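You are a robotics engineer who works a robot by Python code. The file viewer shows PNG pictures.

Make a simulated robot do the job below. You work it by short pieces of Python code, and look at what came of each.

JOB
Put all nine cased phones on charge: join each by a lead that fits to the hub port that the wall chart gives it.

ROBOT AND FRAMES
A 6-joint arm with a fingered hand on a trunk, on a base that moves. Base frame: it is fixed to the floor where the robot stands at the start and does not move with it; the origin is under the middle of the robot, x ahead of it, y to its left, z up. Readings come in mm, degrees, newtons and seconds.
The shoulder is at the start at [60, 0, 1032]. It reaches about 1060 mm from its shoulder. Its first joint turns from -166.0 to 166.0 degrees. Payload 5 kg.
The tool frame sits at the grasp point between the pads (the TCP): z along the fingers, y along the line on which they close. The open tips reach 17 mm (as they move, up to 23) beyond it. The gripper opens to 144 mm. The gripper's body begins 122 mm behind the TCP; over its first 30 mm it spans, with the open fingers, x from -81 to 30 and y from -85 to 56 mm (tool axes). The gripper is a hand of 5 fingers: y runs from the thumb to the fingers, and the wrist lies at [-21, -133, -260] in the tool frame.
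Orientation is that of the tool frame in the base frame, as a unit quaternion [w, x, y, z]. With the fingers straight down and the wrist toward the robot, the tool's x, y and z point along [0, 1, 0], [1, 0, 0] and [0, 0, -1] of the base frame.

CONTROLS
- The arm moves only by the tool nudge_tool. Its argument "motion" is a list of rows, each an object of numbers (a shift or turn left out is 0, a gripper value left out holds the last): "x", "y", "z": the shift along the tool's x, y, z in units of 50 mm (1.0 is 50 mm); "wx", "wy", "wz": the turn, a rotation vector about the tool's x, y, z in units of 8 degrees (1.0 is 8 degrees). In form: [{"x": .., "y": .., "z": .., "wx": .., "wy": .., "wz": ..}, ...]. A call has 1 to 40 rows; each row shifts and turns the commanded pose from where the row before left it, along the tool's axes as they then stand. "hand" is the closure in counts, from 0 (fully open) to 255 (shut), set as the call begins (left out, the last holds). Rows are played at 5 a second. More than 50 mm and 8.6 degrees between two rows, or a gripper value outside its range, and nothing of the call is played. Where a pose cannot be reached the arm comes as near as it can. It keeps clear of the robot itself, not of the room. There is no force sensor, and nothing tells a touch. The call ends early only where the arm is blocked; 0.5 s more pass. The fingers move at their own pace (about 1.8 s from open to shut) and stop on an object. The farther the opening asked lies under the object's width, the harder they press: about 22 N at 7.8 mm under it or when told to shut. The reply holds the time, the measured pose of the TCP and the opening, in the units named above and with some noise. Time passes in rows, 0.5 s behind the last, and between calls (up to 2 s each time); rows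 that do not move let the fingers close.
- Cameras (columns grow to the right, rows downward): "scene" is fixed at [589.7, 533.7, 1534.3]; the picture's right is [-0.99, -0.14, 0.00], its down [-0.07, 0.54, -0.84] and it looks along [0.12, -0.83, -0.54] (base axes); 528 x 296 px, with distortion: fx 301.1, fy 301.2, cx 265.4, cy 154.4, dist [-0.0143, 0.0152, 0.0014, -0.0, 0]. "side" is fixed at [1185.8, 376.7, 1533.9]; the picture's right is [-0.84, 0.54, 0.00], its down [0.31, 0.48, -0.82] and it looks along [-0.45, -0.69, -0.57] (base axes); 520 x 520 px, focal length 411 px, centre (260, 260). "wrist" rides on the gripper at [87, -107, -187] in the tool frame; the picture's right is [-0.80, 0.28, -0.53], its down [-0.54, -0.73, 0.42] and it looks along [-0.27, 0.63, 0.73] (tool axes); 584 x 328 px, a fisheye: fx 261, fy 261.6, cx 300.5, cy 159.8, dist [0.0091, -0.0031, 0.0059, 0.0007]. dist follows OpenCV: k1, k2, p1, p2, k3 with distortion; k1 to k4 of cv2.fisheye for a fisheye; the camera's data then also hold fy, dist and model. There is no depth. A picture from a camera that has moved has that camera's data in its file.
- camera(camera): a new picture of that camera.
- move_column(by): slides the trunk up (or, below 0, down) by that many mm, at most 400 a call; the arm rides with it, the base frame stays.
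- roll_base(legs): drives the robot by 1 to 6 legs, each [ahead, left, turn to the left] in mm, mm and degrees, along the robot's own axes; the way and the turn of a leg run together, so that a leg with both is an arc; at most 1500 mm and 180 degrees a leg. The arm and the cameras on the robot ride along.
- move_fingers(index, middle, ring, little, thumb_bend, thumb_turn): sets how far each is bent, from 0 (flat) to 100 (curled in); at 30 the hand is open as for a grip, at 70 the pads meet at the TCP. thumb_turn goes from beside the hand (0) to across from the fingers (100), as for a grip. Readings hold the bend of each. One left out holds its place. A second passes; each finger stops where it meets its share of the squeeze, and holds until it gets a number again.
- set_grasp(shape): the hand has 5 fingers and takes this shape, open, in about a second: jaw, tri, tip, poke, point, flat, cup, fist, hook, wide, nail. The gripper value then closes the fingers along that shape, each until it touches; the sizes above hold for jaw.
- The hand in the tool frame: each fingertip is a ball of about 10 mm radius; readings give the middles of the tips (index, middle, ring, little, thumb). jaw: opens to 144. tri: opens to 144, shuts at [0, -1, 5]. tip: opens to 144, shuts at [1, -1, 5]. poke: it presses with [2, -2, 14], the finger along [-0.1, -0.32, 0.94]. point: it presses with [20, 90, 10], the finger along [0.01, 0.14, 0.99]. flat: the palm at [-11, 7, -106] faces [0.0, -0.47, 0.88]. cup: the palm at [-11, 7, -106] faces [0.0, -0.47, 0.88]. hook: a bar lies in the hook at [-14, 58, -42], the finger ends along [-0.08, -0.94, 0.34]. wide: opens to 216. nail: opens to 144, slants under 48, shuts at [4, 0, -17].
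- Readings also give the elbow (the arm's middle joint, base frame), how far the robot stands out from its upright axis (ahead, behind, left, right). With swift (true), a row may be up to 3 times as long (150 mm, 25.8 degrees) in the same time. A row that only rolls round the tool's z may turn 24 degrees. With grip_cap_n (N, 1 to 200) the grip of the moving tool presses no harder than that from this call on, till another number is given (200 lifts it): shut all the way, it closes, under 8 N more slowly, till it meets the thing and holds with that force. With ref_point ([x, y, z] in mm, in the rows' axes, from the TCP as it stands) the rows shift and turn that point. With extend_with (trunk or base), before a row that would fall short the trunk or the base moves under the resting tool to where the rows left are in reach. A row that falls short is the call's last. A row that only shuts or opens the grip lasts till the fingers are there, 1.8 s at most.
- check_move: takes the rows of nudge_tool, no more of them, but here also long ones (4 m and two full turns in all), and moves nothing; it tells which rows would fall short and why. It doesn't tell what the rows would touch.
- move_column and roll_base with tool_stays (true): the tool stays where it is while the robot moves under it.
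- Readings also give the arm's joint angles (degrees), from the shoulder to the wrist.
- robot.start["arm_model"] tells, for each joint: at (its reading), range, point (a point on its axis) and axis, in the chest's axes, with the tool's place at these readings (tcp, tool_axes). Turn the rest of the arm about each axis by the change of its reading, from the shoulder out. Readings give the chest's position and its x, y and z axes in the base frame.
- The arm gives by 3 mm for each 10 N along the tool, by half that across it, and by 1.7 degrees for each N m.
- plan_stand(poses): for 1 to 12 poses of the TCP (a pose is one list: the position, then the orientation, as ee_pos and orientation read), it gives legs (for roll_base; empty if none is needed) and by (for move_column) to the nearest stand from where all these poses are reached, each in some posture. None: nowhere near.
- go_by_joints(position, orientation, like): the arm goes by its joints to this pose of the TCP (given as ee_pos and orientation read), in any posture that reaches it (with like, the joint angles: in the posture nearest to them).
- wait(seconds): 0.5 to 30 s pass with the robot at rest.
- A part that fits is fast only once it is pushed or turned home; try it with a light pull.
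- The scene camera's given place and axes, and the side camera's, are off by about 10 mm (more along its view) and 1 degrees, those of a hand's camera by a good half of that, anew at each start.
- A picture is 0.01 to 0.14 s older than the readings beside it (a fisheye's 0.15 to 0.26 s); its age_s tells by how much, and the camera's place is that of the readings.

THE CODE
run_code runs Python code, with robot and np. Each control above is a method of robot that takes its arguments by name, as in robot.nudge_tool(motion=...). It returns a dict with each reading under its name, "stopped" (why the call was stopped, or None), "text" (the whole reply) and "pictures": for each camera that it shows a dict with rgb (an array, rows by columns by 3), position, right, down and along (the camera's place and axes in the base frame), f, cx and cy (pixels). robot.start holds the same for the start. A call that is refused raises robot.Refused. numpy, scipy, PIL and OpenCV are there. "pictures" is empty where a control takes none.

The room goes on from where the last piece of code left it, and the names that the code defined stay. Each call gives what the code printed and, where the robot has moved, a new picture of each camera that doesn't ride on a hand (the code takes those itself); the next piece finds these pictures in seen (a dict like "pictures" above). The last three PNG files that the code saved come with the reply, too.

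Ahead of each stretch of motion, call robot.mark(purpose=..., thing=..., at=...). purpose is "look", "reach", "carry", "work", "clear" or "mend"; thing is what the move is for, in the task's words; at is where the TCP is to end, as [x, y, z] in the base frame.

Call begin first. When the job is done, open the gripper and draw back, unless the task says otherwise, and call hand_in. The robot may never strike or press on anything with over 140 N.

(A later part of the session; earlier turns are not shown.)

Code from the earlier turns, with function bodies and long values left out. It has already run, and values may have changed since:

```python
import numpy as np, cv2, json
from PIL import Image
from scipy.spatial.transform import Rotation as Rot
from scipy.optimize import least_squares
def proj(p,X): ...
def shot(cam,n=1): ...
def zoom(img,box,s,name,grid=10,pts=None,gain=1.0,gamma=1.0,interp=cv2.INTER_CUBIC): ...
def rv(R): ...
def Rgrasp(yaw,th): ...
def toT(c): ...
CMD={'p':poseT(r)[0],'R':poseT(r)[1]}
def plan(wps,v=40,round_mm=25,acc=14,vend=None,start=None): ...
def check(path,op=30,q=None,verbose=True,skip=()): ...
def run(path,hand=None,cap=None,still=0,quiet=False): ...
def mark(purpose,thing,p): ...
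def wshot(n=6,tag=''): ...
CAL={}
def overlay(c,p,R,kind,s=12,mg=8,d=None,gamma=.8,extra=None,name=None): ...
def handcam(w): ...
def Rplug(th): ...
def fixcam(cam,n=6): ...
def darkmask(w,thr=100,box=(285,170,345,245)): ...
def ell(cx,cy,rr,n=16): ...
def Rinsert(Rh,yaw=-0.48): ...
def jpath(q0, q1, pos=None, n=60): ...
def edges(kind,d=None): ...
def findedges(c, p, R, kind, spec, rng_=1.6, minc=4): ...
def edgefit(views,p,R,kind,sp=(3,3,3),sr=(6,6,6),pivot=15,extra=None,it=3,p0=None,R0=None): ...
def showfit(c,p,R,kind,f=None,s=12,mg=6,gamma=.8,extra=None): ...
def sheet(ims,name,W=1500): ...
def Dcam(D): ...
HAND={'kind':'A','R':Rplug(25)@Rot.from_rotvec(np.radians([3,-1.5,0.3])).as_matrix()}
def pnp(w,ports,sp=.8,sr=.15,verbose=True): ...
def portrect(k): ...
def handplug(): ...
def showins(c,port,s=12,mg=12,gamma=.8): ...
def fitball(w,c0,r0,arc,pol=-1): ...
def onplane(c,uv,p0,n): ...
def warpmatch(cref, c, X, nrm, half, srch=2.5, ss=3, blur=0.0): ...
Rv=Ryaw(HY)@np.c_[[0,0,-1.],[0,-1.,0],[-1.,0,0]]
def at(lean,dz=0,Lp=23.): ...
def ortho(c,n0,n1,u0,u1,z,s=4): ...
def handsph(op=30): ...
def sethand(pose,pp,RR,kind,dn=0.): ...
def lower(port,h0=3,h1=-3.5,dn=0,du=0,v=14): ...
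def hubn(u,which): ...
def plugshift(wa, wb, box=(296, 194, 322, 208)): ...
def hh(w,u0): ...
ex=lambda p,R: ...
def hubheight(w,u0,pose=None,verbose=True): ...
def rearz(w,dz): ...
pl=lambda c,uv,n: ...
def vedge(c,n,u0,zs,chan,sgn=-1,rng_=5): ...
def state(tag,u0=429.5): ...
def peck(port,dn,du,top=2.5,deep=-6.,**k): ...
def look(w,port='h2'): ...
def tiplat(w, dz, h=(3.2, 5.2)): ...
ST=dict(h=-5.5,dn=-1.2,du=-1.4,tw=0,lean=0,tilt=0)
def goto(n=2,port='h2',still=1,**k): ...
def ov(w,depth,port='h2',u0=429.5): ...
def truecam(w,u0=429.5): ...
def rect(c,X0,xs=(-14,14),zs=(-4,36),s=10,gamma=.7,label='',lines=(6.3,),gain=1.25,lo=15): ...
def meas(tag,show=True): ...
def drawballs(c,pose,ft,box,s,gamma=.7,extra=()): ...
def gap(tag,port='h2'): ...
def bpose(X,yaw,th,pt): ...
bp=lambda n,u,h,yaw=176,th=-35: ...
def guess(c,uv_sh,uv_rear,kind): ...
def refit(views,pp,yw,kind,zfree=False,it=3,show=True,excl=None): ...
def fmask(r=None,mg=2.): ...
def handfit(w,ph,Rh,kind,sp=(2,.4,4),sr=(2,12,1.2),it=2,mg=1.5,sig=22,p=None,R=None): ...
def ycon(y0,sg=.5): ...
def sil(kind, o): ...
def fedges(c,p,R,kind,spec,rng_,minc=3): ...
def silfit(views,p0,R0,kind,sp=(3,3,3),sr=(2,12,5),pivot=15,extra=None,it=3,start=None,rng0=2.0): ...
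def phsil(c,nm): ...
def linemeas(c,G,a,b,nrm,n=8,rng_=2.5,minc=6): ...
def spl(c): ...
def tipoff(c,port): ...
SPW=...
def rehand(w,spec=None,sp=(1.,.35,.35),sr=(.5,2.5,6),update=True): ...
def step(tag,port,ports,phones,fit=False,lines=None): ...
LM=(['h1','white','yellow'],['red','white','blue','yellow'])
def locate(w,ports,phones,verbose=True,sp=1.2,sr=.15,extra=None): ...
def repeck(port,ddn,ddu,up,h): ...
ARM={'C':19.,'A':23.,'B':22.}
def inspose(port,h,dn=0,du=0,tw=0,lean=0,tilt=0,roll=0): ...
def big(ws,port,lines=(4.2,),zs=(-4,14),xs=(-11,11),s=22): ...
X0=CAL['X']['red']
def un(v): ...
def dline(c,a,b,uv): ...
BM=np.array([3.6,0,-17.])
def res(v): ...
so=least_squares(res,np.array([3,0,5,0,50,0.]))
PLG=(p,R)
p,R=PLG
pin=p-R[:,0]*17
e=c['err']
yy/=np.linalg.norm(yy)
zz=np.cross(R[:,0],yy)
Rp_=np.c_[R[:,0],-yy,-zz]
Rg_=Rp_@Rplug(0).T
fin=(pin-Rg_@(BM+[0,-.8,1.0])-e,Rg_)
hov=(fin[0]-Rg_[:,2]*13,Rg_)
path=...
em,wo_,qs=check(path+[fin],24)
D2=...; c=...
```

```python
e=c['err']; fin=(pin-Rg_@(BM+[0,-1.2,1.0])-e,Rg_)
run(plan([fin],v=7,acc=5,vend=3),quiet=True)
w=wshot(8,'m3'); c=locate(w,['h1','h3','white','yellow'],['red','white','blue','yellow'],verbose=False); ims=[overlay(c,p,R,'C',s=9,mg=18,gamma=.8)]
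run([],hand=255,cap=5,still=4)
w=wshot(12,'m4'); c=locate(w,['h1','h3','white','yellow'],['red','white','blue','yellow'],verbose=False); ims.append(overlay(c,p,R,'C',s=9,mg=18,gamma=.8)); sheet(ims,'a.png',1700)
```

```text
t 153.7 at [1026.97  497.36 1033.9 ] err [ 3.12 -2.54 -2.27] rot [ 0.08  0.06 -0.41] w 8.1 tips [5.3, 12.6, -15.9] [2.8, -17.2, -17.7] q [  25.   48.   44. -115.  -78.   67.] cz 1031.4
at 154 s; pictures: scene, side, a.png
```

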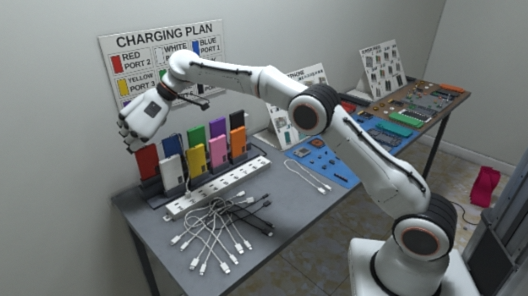

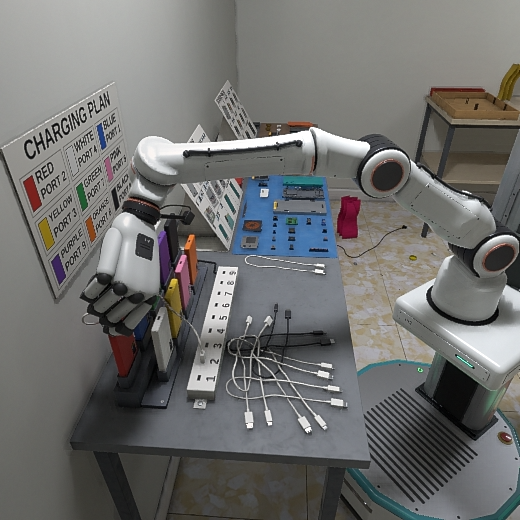

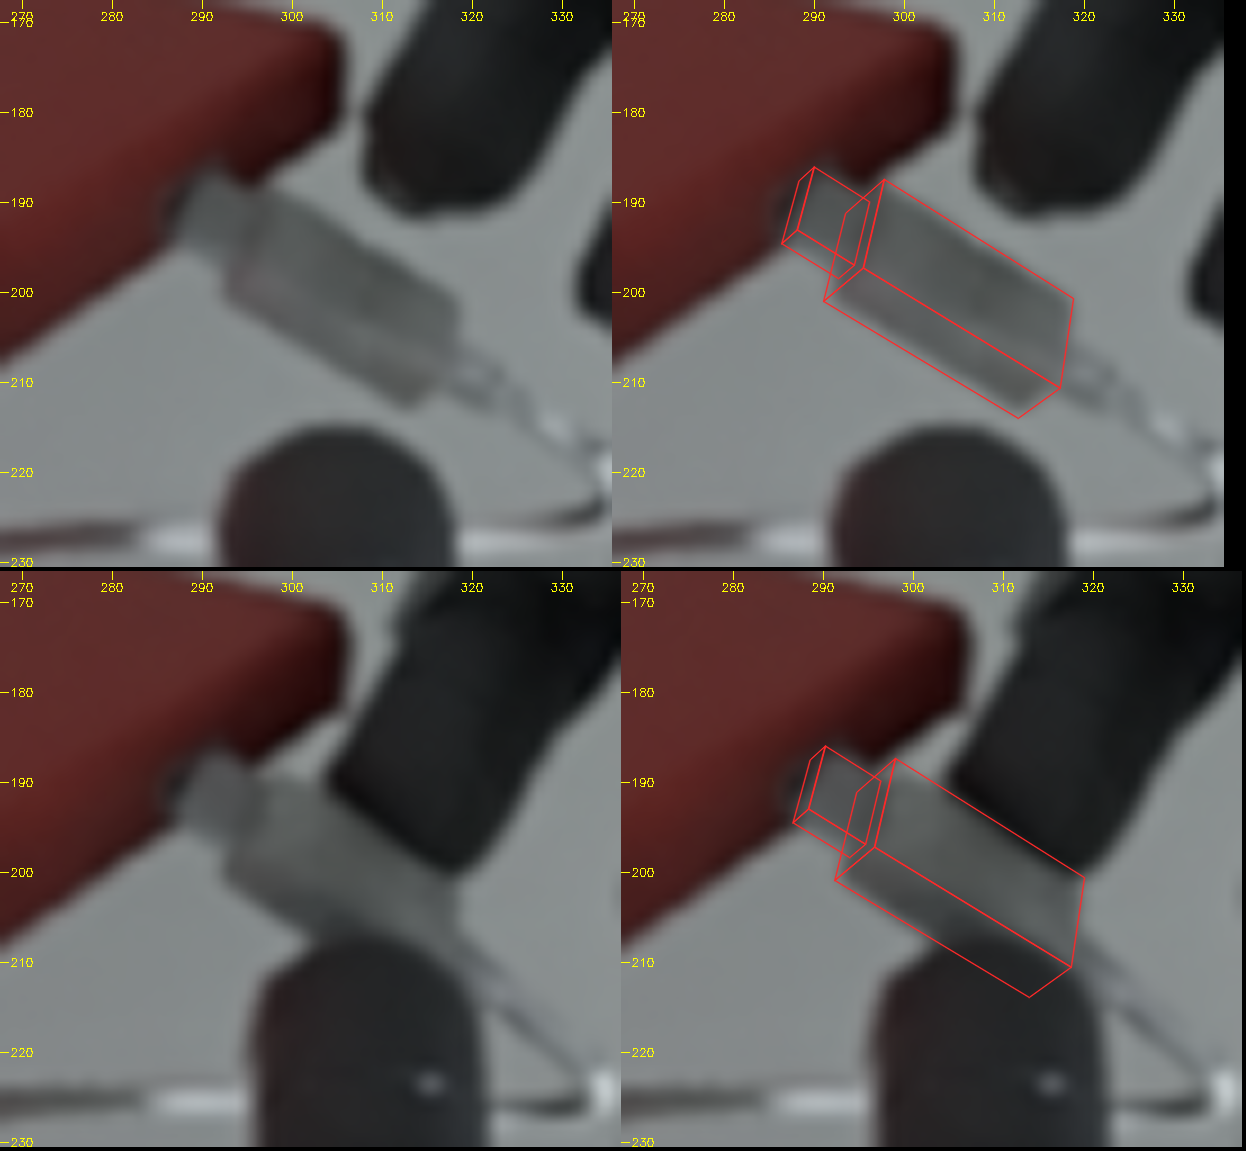

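```python
p_,R_=c['pose']; HAND['R']=Rplug(0); HAND['tip']=R_.T@(p+R[:,0]*6.5-p_); print(HAND['tip'],np.degrees(rv(Rplug(0).T@R_.T@R)))
ST.update(h=4,dn=-1.7,du=1.2,tw=36,lean=0,tilt=0,roll=0)
path=[(CMD['p']+[0,0,.5],CMD['R']),(CMD['p']+[0,0,4],CMD['R'])]; path+=plan([inspose('red',**dict(ST,h=9)),inspose('red',**ST)],v=42,acc=16,vend=6,start=path[-1],round_mm=4); em,wo_,qs=check(path,8)
if min(v[0] for k,v in wo_.items() if k!='back')>15:
    mark('mend','phone plug back over the red phone\'s socket',path[-1][0]); run(path,cap=200)
    w=wshot(16,'m5'); c=locate(w,['h1','h3','white','yellow'],['red','white','blue','yellow']); D2=Dcam(toT(shot('side',32))); D2['pose']=c['pose']
    sheet([showins(c,'red',s=12,mg=10),showins(D2,'red',s=22,mg=8)],'a.png',1700)
```

```text
[ 27.27  -0.98 -16.12] [12.29  0.22  0.11]
rows 12 ikerr 0.0 qend [ 33.  41.  81. -53. -86. -10.] qmin [  25.   37.   45. -115.  -86.  -10.] qmax [ 33.  47.  81. -53. -67.  67.] dq [ 1.  3.  8.  9.  5. 13.]
  clear {'wall': (44.8, 14, 0), 'front': (-10.1, 76, 11), 'back': (0.7, 0, 0), 'rack': (54.5, 77, 11)}
at 154 s; pictures: none, as the robot has not moved
```

```python
Rm=Rgrasp(214,-66); midp=(X0+[3,2,11]-Rm@HAND['tip']-e,Rm)
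path=[(CMD['p']+[0,0,.5],CMD['R']),(CMD['p']+[0,0,4],CMD['R'])]; path+=plan([midp],v=42,acc=16,start=path[-1]); em,wo_,qs=check(path,8)
if min(v[0] for k,v in wo_.items() if k!='back')>15:
    mark('mend','phone plug back over the red phone\'s socket',inspose('red',3)[0]); run(path,cap=200)
    w=wshot(16,'m5'); c=locate(w,['h1','h3','white','yellow'],['red','white','blue','yellow']); D2=Dcam(toT(shot('side',32))); D2['pose']=c['pose']
    sheet([showins(c,'red',s=12,mg=10),showins(D2,'red',s=22,mg=8)],'a.png',1700)
```

```text
rows 8 ikerr 0.0 qend [ 31.  40.  68. -82. -74.  24.] qmin [  25.   40.   45. -115.  -79.   24.] qmax [ 31.  47.  68. -82. -72.  67.] dq [ 2.  2.  6.  8.  3. 10.]
  clear {'wall': (44.2, 14, 7), 'front': (41.1, 76, 7), 'back': (0.7, 0, 0)}
t 156.4 at [1024.5   499.12 1057.6 ] err [ 2.36 -1.81 -0.84] rot [ 0.15  0.21 -0.59] w 6.1 tips [3.9, 11.0, -16.3] [5.3, -15.6, -19.4] q [ 31.  41.  67. -82. -74.  24.] cz 1031.4
loc-cmd [ 1.46 -2.1   0.68] [ 0.03  0.12 -0.43] read-cmd [ 2.57 -2.07 -1.21] sd [0.16 0.14 0.18] {'white': [-0.2, 0.2], 'yellow': [-0.1, -0.3]} {'redL': 0.3, 'redR': 0.0, 'redT': -0.0, 'whiteL': -0.2, 'whiteT': 1.1, 'blueL': 0.1, 'blueR': 0.2, 'blueT': -0.0, 'yellowL': 0.5, 'yellowT': 0.4}
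at 156 s; pictures: scene, side, a.png
```

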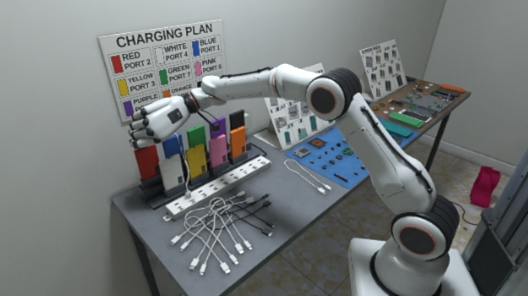

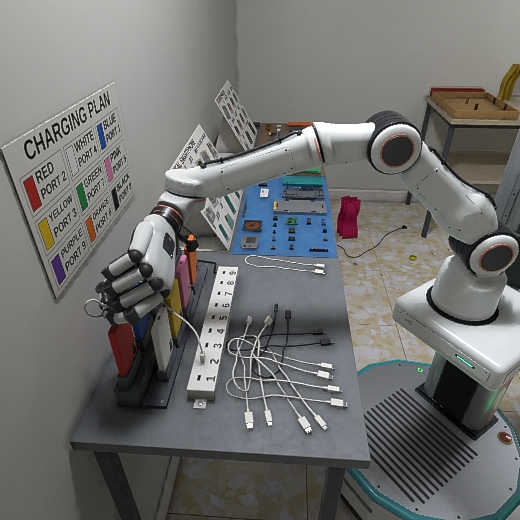

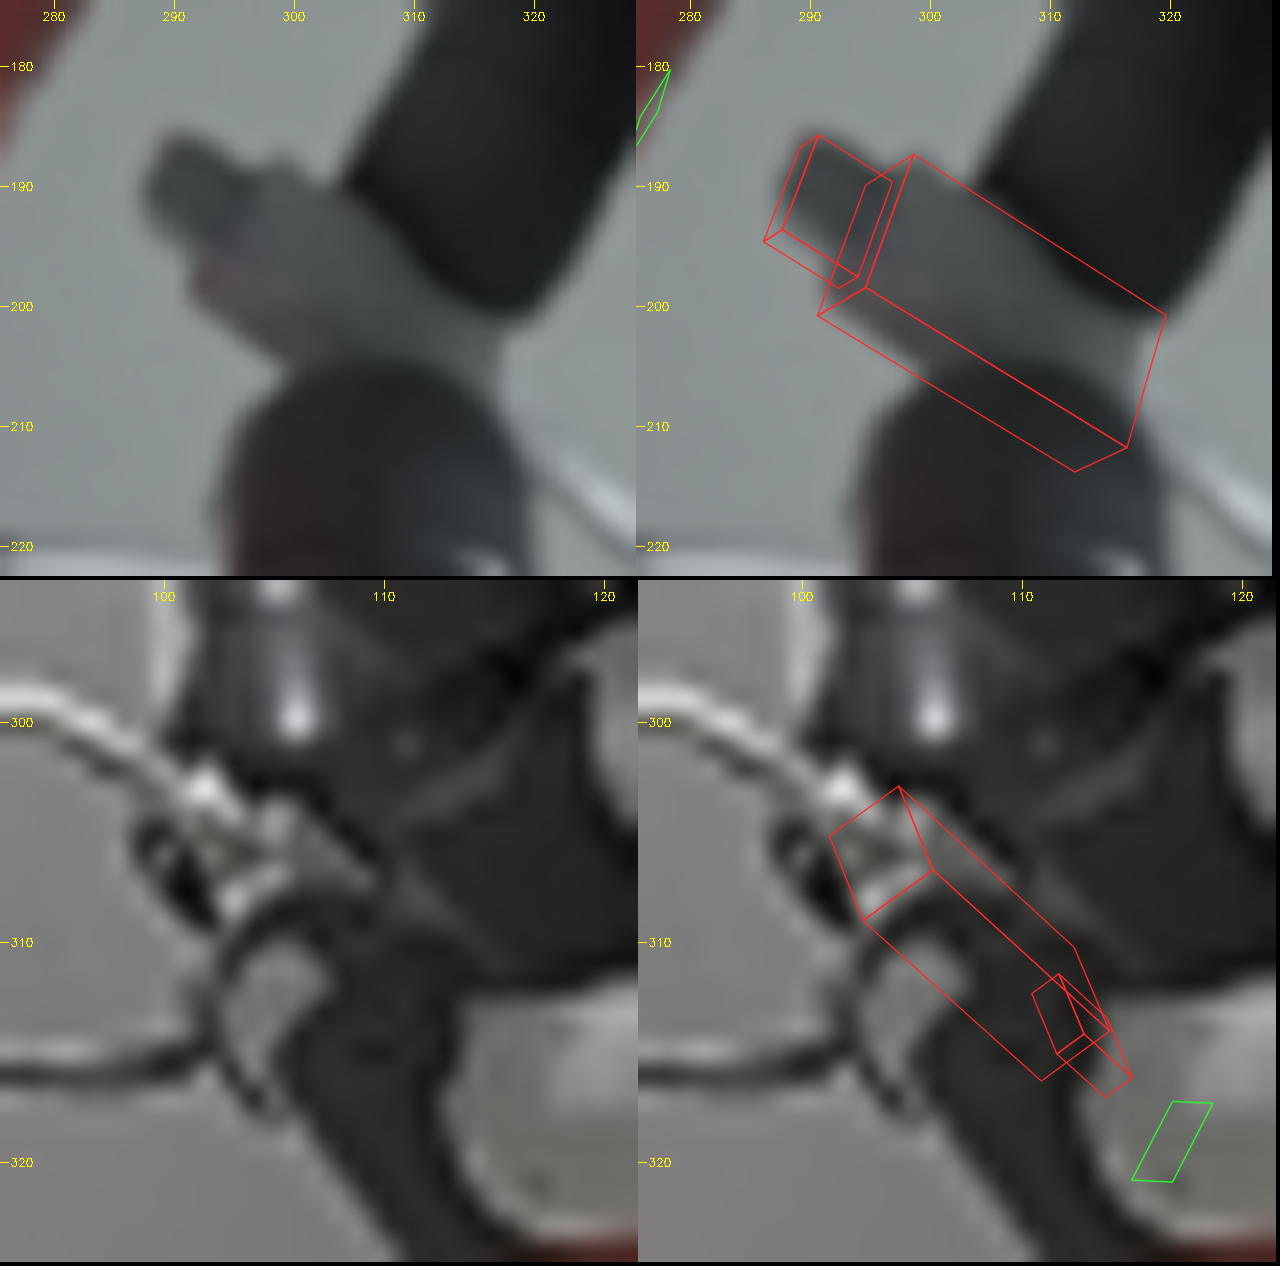

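```python
ph,Rh=handplug()
spW=[('mF',.2,.85,-1),('mN',.2,.85,-1),('mE',.1,.9,-1),('bF',.8,.94,-1),('bN',.6,.92,-1)]
ims=[]
for roll in(0,12):
    R0_=Rh@Rot.from_rotvec(np.radians([roll,0,0])).as_matrix()
    pp,RR,info,F=silfit([(handcam(w),spW,.25)],ph,R0_,'C',sp=(1,.5,.5),sr=(.3,2,5),pivot=17); print(info,(pp+RR[:,0]*6.5).round(2))
    hc=handcam(w); hc['avg']=np.clip((w['avg']-45)*3.5,0,255); p_,R_=c['pose']
    ims+=[overlay(hc,pp,RR,'C',s=12,mg=3,gamma=1),overlay(D2,p_+R_@pp,R_@RR,'C',s=20,mg=3)]
sheet(ims,'a.png',1900)
```

```text
{'v': array([ 0.32,  0.37, -0.23,  0.01, -1.16, -3.87,  0.07]), 'sd': array([0.3 , 0.31, 0.42, 0.3 , 1.81, 1.41, 0.06]), 'res': [{'mF': (4, -0.0), 'mN': (5, -0.11), 'mE': (4, -0.04), 'bF': (3, 0.0), 'bN': (7, 0.07)}]} [ 27.53   0.24 -16.37]
{'v': array([ 0.  ,  0.37, -0.21, -0.06, -1.77, -3.55,  0.4 ]), 'sd': array([0.31, 0.37, 0.37, 0.3 , 1.64, 1.8 , 0.06]), 'res': [{'mF': (4, 0.14), 'mN': (4, 0.02), 'mE': (4, -0.01), 'bF': (3, 0.05), 'bN': (7, 0.09)}]} [ 27.21   0.19 -16.41]
at 156 s; pictures: a.png
```

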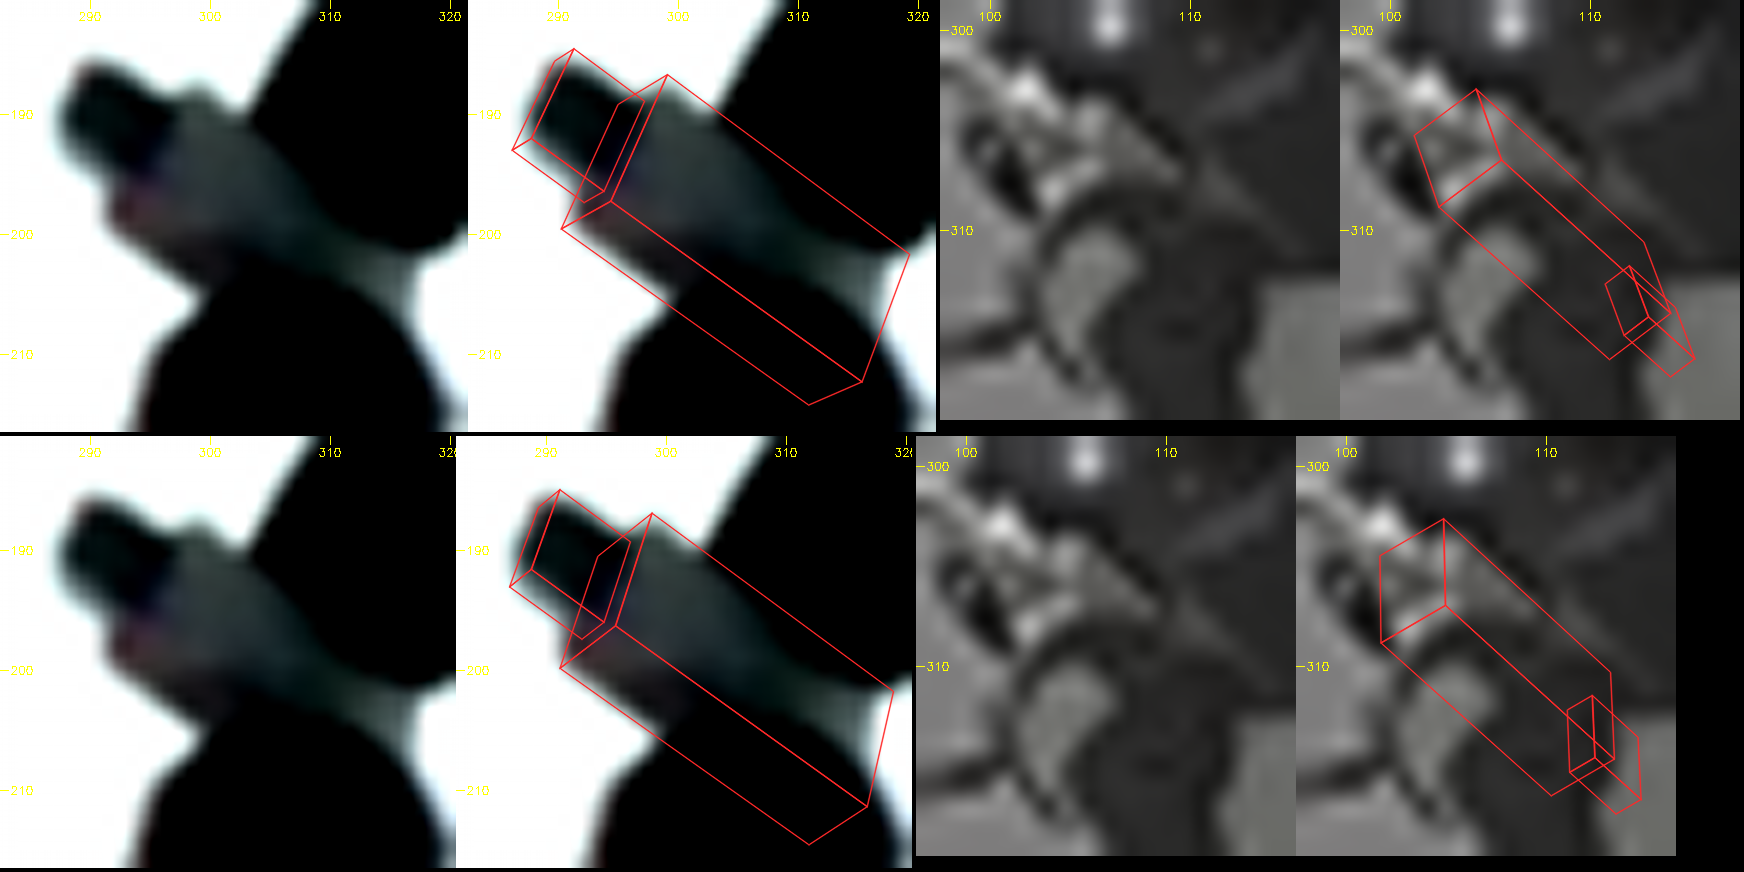

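```python
HAND['R']=Rplug(0)@Rot.from_rotvec(np.radians([2,-1.2,-3.9])).as_matrix(); HAND['tip']=np.array([27.45,.2,-16.4]); ARM['C']=23.
ST.update(h=1.2,dn=-1.6,du=1.3,tw=0,lean=0,tilt=0,roll=0)
path=plan([inspose('red',**dict(ST,h=5)),inspose('red',**ST)],v=42,acc=18,vend=6,round_mm=0); em,wo_,qs=check(path,8)
if min(v[0] for k,v in wo_.items() if k!='back')>15 and np.abs(np.diff(qs,axis=0)).max()<25:
    run(path); SPW['C']=[('mF',.2,.8,-1),('mN',.2,.8,-1),('bF',.8,.94,-1),('bN',.6,.92,-1)]
    RV=[]; w,c,o=step('n0','red',*LM,fit=True); Image.fromarray(cv2.resize(w['rgb'],None,fx=2.4,fy=2.4,interpolation=cv2.INTER_CUBIC)).save('w2.png')
```

```text
rows 8 ikerr 0.0 qend [ 20.  28. 104. -18. -52. -57.] qmin [ 20.  27.  72. -80. -71. -57.] qmax [ 30.  38. 104. -18. -49.  19.] dq [ 2.  4.  8. 15.  7. 15.]
  clear {'wall': (46.7, 14, 0), 'front': (38.7, 18, 7), 'back': (6.4, 14, 7)}
t 159.1 at [1016.1  485.4 1058.5] err [ 1.94  0.15 -0.39] rot [ 0.01  0.3  -0.12] w 3.8 tips [11.2, 9.6, -15.4] [4.3, -12.2, -20.0] q [ 20.  28. 103. -18. -51. -57.] cz 1031.4
n0 {'h': 1.2, 'dn': -1.6, 'du': 1.3, 'tw': 0.0, 'lean': 0.0, 'tilt': 0.0, 'roll': 0.0} err [0.73 0.08 4.78] w 3.8 [11.2, 9.6, -15.4] [4.3, -12.2, -20.0]
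rehand [-0.24  0.19 -0.09 -0.07  0.46  9.15  0.2 ] [{'mF': (1, 0.76), 'mN': (1, 0.31), 'bN': (3, 0.16)}] tip [ 27.19  -3.6  -16.25] rot [  0.9 -20.9   5.5]
tip-socket [-0.6  -2.32  6.49] lat -1.53 along -1.85 plug rot [-9.  -0.4  0. ]
at 159 s; pictures: scene, side, a.png, w2.png
```

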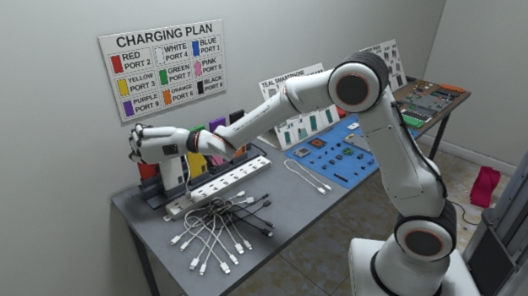

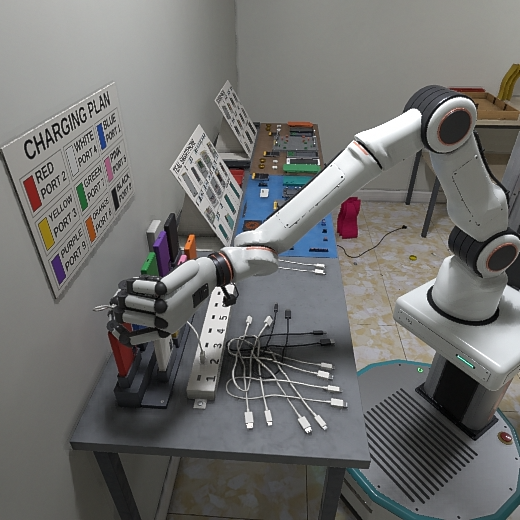

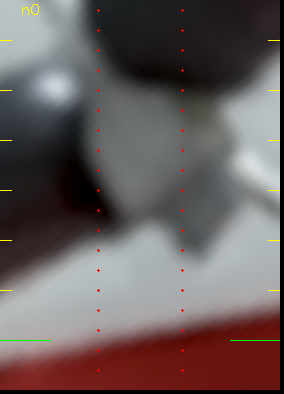

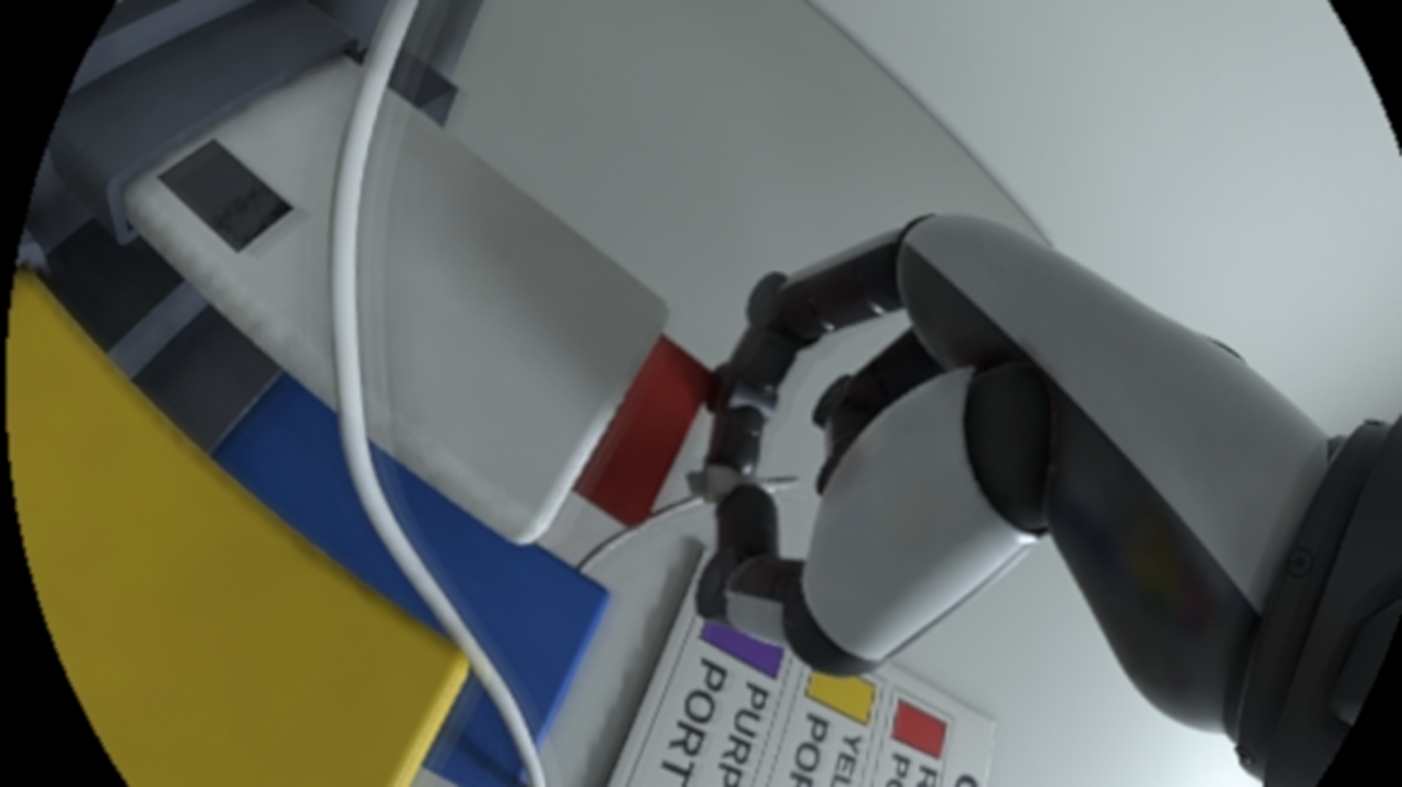

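```python
w0=wshot(4,'n1')
run([],cap=6,still=3)
w=wshot(8,'n2'); D2=Dcam(toT(shot('side',16)))
sheet([zoom(v['avg'],(270,140,350,240),7,None,gamma=.6) for v in(w0,w)]+[zoom(D2['avg'],(80,280,150,350),9,None,gamma=.8)],'a.png',1900)
```

```text
t 160.5 at [1016.87  483.73 1057.  ] err [ 2.71 -1.52 -1.89] rot [ 0.01  0.3  -0.12] w 3.3 tips [5.4, 10.2, -16.0] [5.8, -14.7, -18.6] q [ 20.  28. 103. -18. -51. -57.] cz 1031.3
at 160 s; pictures: scene, side, a.png
```

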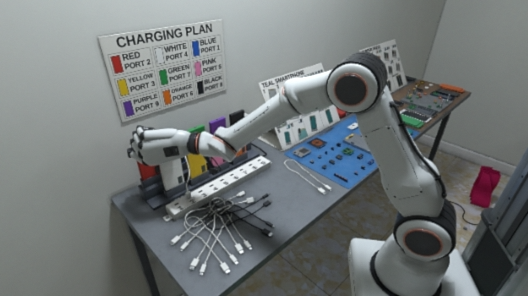

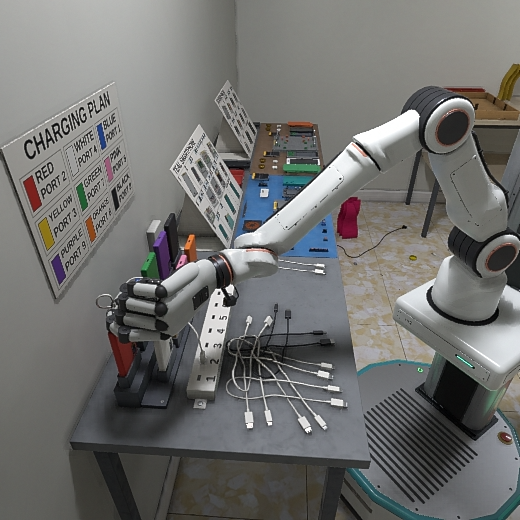

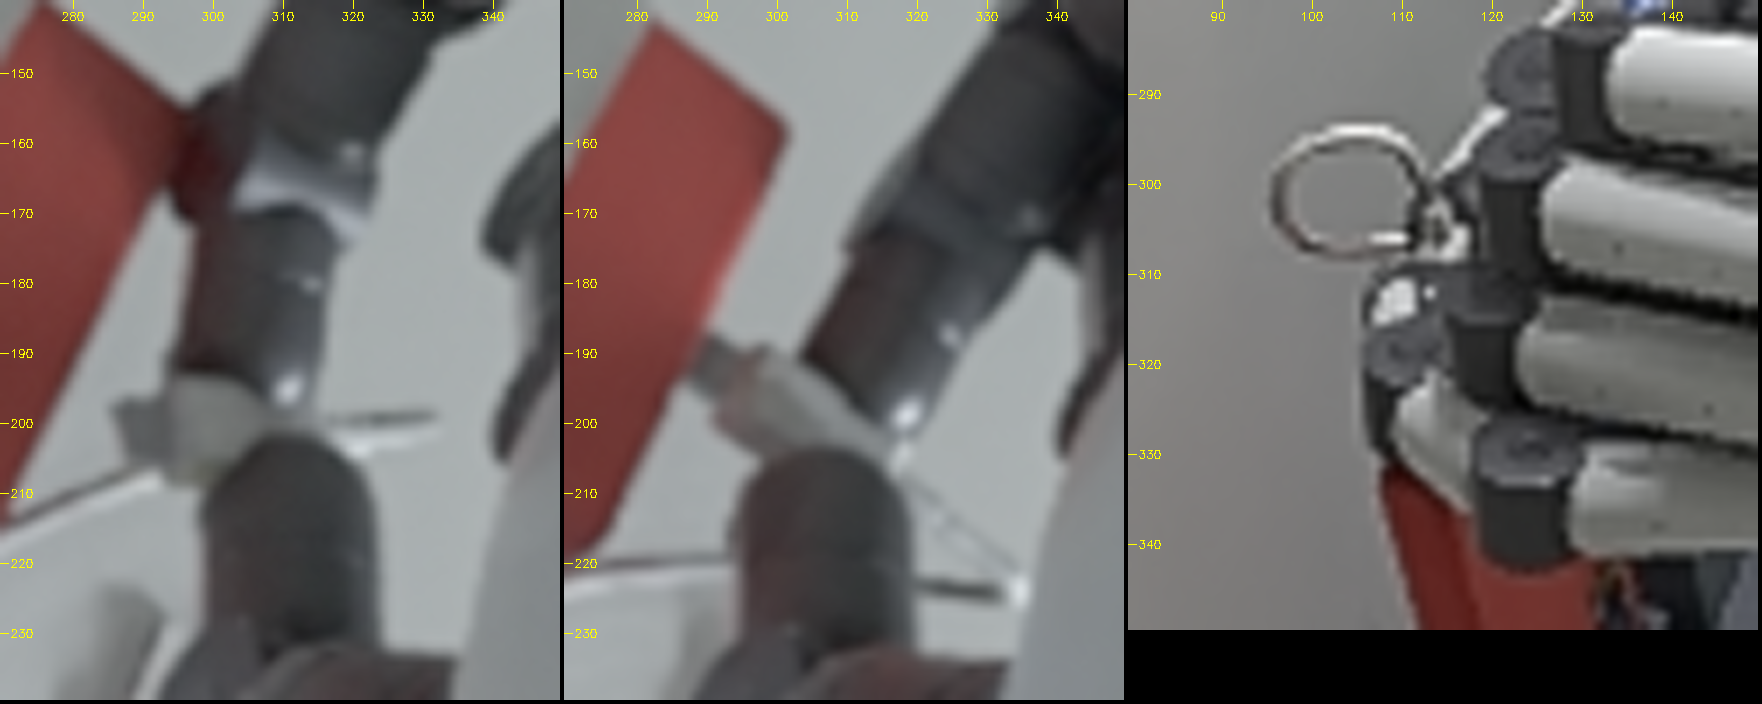

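```python
HAND['R']=Rplug(0)@Rot.from_rotvec(np.radians([2,-1.2,-3.9])).as_matrix(); HAND['tip']=np.array([27.45,.2,-16.4])
w=wshot(16,'n3'); c=locate(w,[],['red','white','blue','yellow']); 
im=rehand(w,spec=[('mF',.2,.7,-1),('mN',.2,.7,-1),('bF',.82,.94,-1),('bN',.65,.92,-1)],sp=(1,.6,.6),sr=(.5,4,5)); o=tipoff(c,'red')
D2=Dcam(toT(shot('side',32))); D2['pose']=c['pose']
sheet([im,showins(D2,'red',s=22,mg=6),rect(c,CAL['X']['red'],zs=(-5,34),s=14,lines=(4.2,),gain=1.4)],'a.png',1900)
```

```text
loc-cmd [ 1.05 -1.51 -0.05] [-0.03  0.11 -0.02] read-cmd [ 1.55 -1.58 -2.05] sd [0.27 0.23 0.19] {} {'redL': 0.3, 'redR': 0.2, 'redT': 0.0, 'whiteL': -0.1, 'whiteR': -0.1, 'whiteT': -0.1, 'blueL': -0.1, 'blueT': 0.1, 'yellowL': 0.0}
rehand [-0.06  0.37 -0.14 -0.03  0.2   2.83  0.17] [{'mF': (4, -0.01), 'mN': (4, -0.03), 'bF': (2, 0.18), 'bN': (6, 0.07)}] tip [ 27.46  -1.29 -16.23] rot [  2.1 -21.   -0.7]
tip-socket [-0.39 -1.7   1.27] lat -1.14 along -1.33 plug rot [-2.9 -0.1  0. ]
at 160 s; pictures: a.png
```

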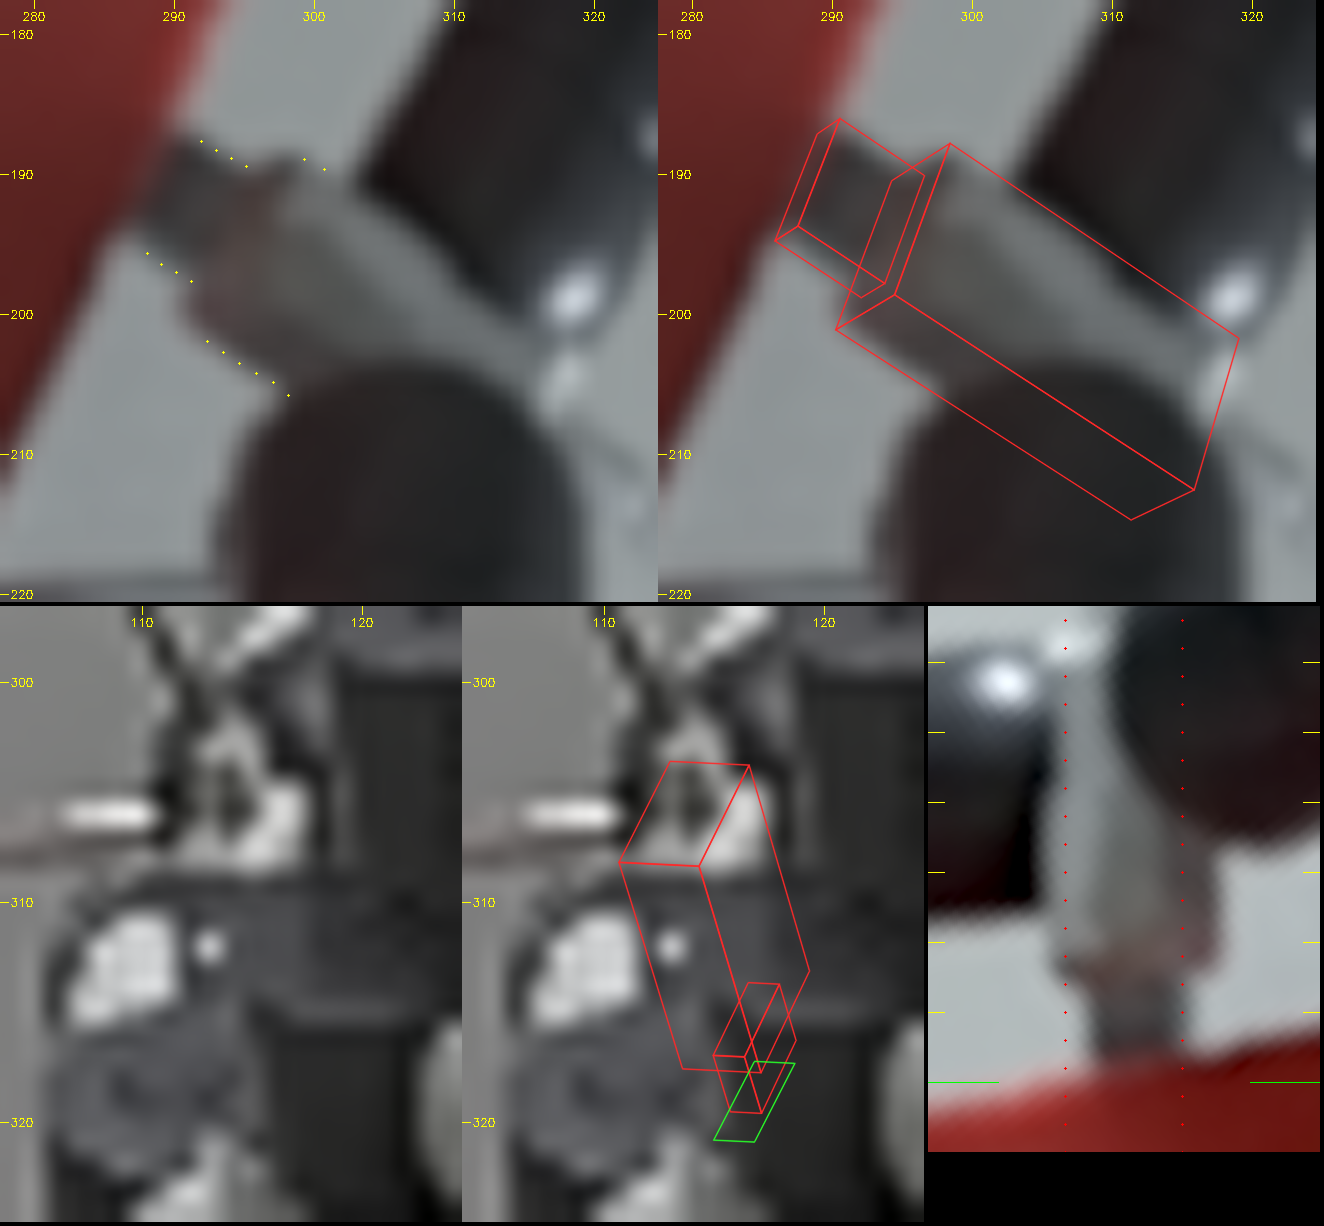

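```python
ST.update(h=0.6,dn=-1.15,du=1.6,tw=0,lean=0,tilt=0,roll=0)
mark('work','phone plug into the red phone',inspose('red',-8)[0])
run([inspose('red',**dict(ST,h=1.2)),inspose('red',**ST)],cap=10,still=1,quiet=True)
LM=([],['red','white','blue','yellow']); SPW['C']=[('mF',.2,.6,-1),('mN',.2,.6,-1),('bF',.82,.94,-1),('bN',.65,.92,-1)]
RV=[]; w,c,o=step('n4','red',*LM,fit=True)
if np.hypot(o[0],o[1])<1.2:
    goto(3,'red',h=-4.0,dn=ST['dn']-o[0],du=ST['du']-o[1]); w,c,o=step('n5','red',*LM)
```

```text
n4 {'h': 0.6, 'dn': -1.1, 'du': 1.6, 'tw': 0.0, 'lean': 0.0, 'tilt': 0.0, 'roll': 0.0} err [ 1.71 -1.66  1.04] w 3.8 [4.8, 10.3, -15.8] [5.8, -14.7, -18.6]
rehand [ 0.03 -0.09  0.08 -0.06 -0.15  2.06  0.16] [{'mF': (3, 0.07), 'mN': (3, 0.1), 'bF': (2, 0.13), 'bN': (6, -0.01)}] tip [ 27.49  -2.01 -16.4 ] rot [  1.7 -21.2   1.3]
tip-socket [ 0.47 -0.86  1.6 ] lat -0.98 along -0.12 plug rot [-2.2  0.   0.1]
n5 {'h': -4.0, 'dn': -1.6, 'du': 2.5, 'tw': 0.0, 'lean': 0.0, 'tilt': 0.0, 'roll': 0.0} err [ 1.51 -1.91  3.61] w 3.8 [4.8, 10.3, -15.8] [4.0, -13.8, -19.8]
tip-socket [-0.04  0.57 -0.43] lat 0.49 along 0.28 plug rot [-0.  -0.2 -0.1]
at 162 s; pictures: scene, side, a.png
```

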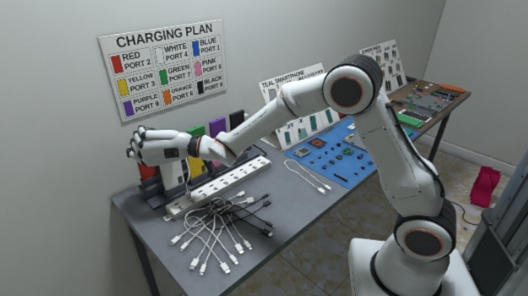

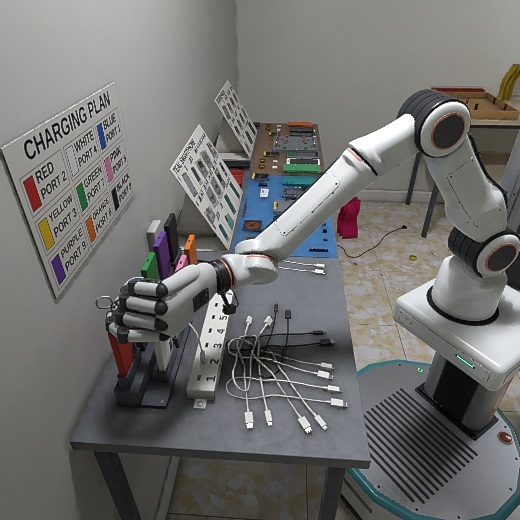

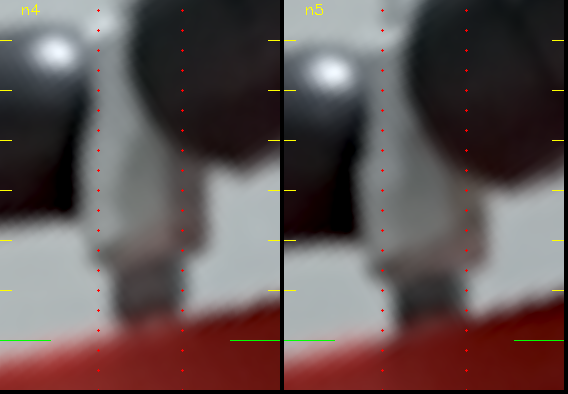

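```python
goto(1,'red',still=0,h=-2.0); goto(3,'red',h=-2.4,dn=ST['dn']+.9,du=ST['du']+1.1); w,c,o=step('n6','red',*LM)
D2=Dcam(toT(shot('side',32))); pp=X0+[0,0,6]
sheet([overlay(D2,pp,Rv,'C',s=22,mg=6,extra=[portrect('red')])],'b.png',1900)
```

```text
n6 {'h': -2.4, 'dn': -0.7, 'du': 3.6, 'tw': 0.0, 'lean': 0.0, 'tilt': 0.0, 'roll': 0.0} err [ 1.47 -1.21  1.81] w 3.8 [4.8, 10.3, -15.8] [4.0, -13.8, -19.8]
tip-socket [ 0.77  2.37 -0.61] lat 1.53 along 1.96 plug rot [-0.  -0.1 -0.1]
at 164 s; pictures: scene, side, a.png, b.png
```

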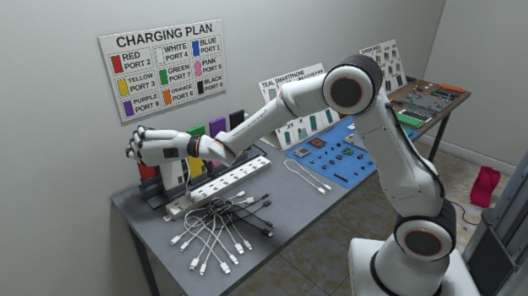

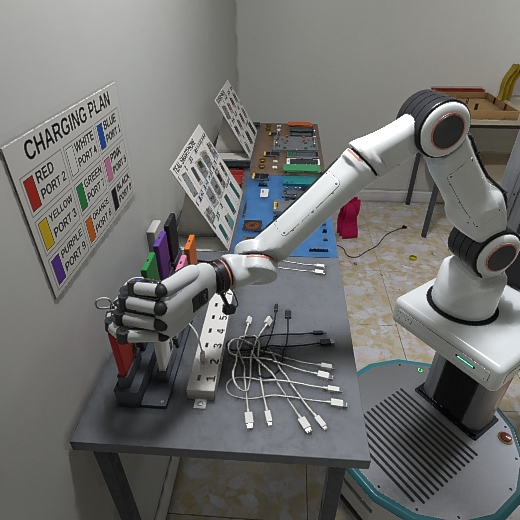

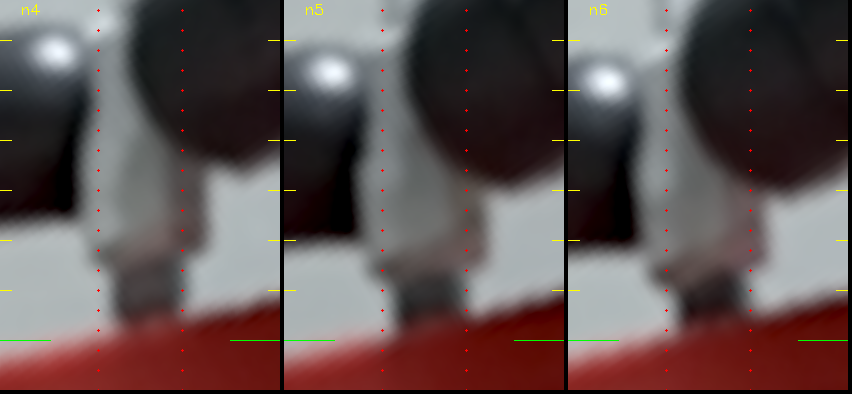

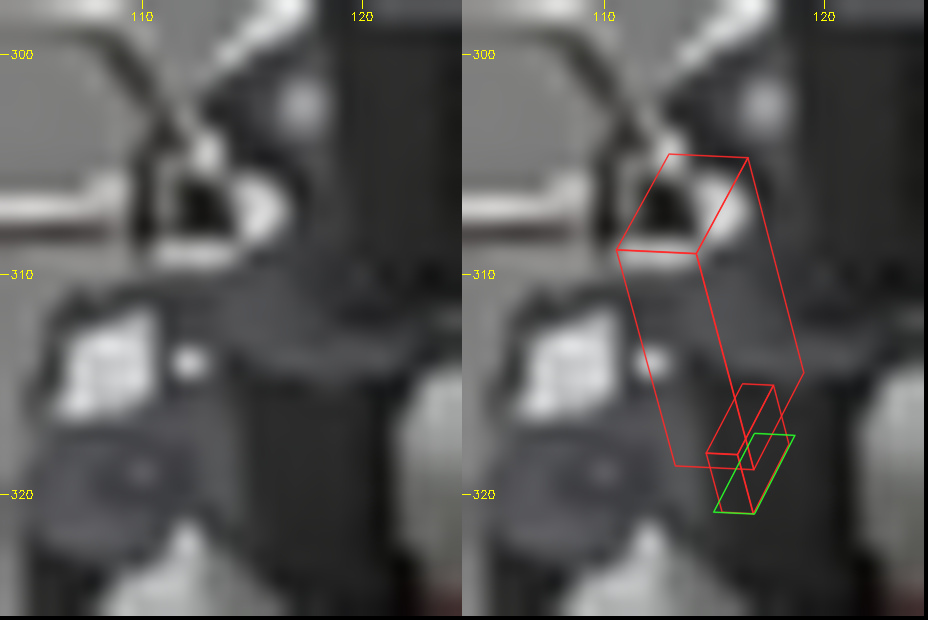

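```python
run([],cap=14,quiet=True)
goto(3,'red',h=-5.6,du=ST['du']-1.5,roll=3); w,c,o=step('n7','red',*LM)
```

```text
n7 {'h': -5.6, 'dn': -0.7, 'du': 2.1, 'tw': 0.0, 'lean': 0.0, 'tilt': 0.0, 'roll': 3.0} err [ 0.79 -1.1   3.95] w 2.7 [4.4, 8.2, -16.2] [2.7, -13.9, -18.2]
tip-socket [ 0.08  2.22 -1.63] lat 1.82 along 1.28 plug rot [ 3.1 -0.  -0. ]
at 165 s; pictures: scene, side, a.png
```

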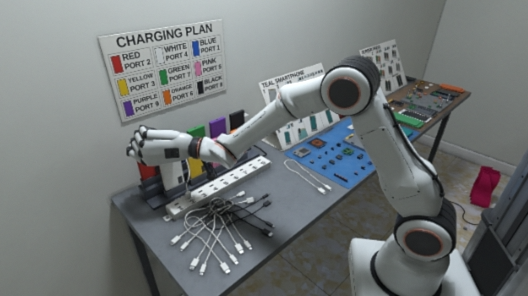

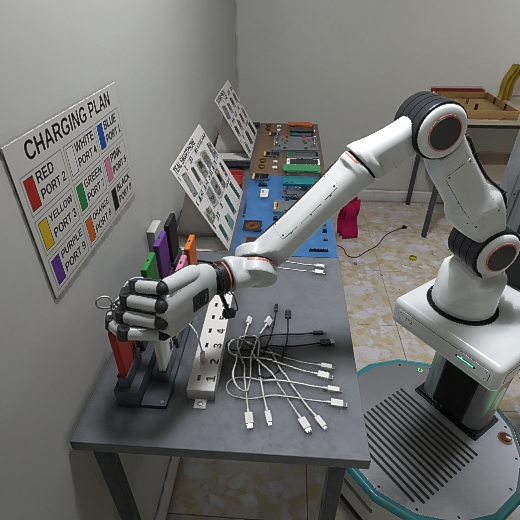

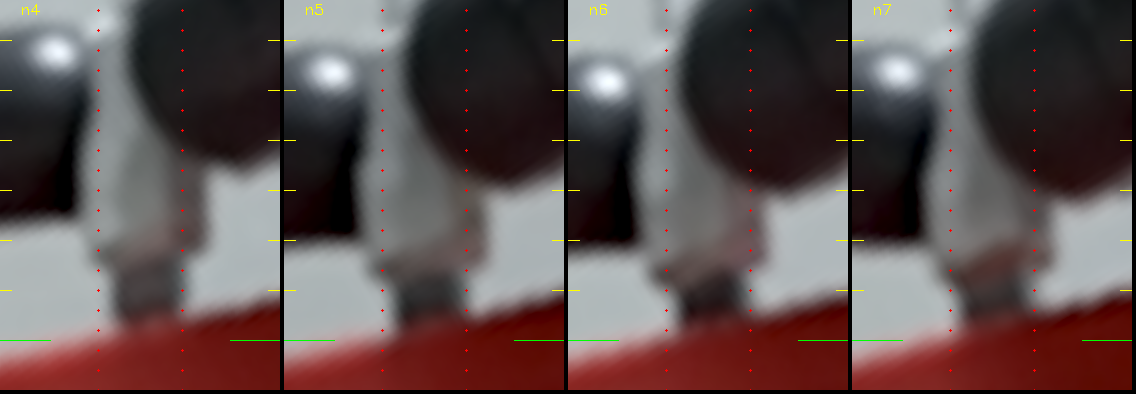

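```python
goto(2,'red',h=-8.0,dn=ST['dn']+.2,roll=4); w,c,o=step('n8','red',*LM)
```

```text
n8 {'h': -8.0, 'dn': -0.5, 'du': 2.1, 'tw': 0.0, 'lean': 0.0, 'tilt': 0.0, 'roll': 4.0} err [ 1.28 -0.94  4.98] w 2.7 [4.4, 8.2, -16.2] [2.7, -13.9, -18.2]
tip-socket [ 0.75  2.68 -2.96] lat 1.84 along 2.08 plug rot [ 3.9  0.  -0. ]
at 166 s; pictures: scene, side, a.png
```

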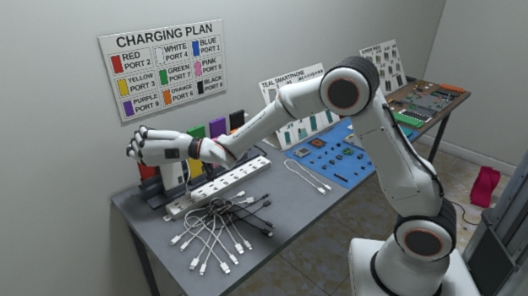

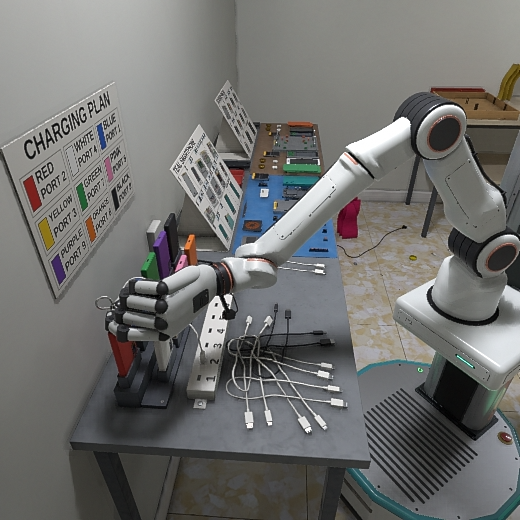

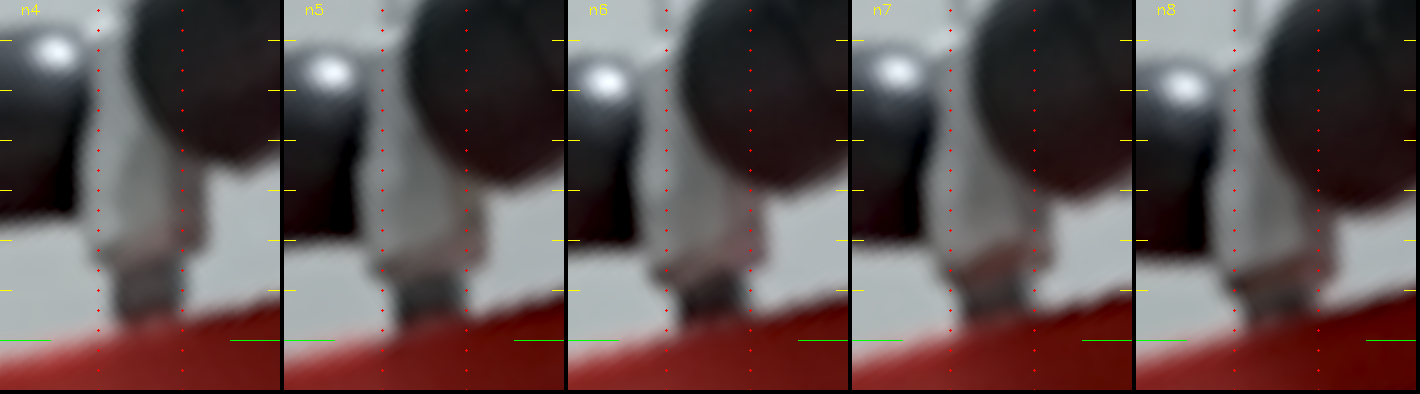

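```python
goto(3,'red',h=-11.5,roll=4.5); w,c,o=step('n9','red',*LM)
```

```text
n9 {'h': -11.5, 'dn': -0.5, 'du': 2.1, 'tw': 0.0, 'lean': 0.0, 'tilt': 0.0, 'roll': 4.5} err [ 1.24 -0.51  7.28] w 2.3 [4.4, 8.2, -16.2] [2.7, -14.0, -19.1]
tip-socket [ 0.74  3.33 -4.17] lat 2.41 along 2.42 plug rot [ 4.5 -0.1  0. ]
at 167 s; pictures: scene, side, a.png
```

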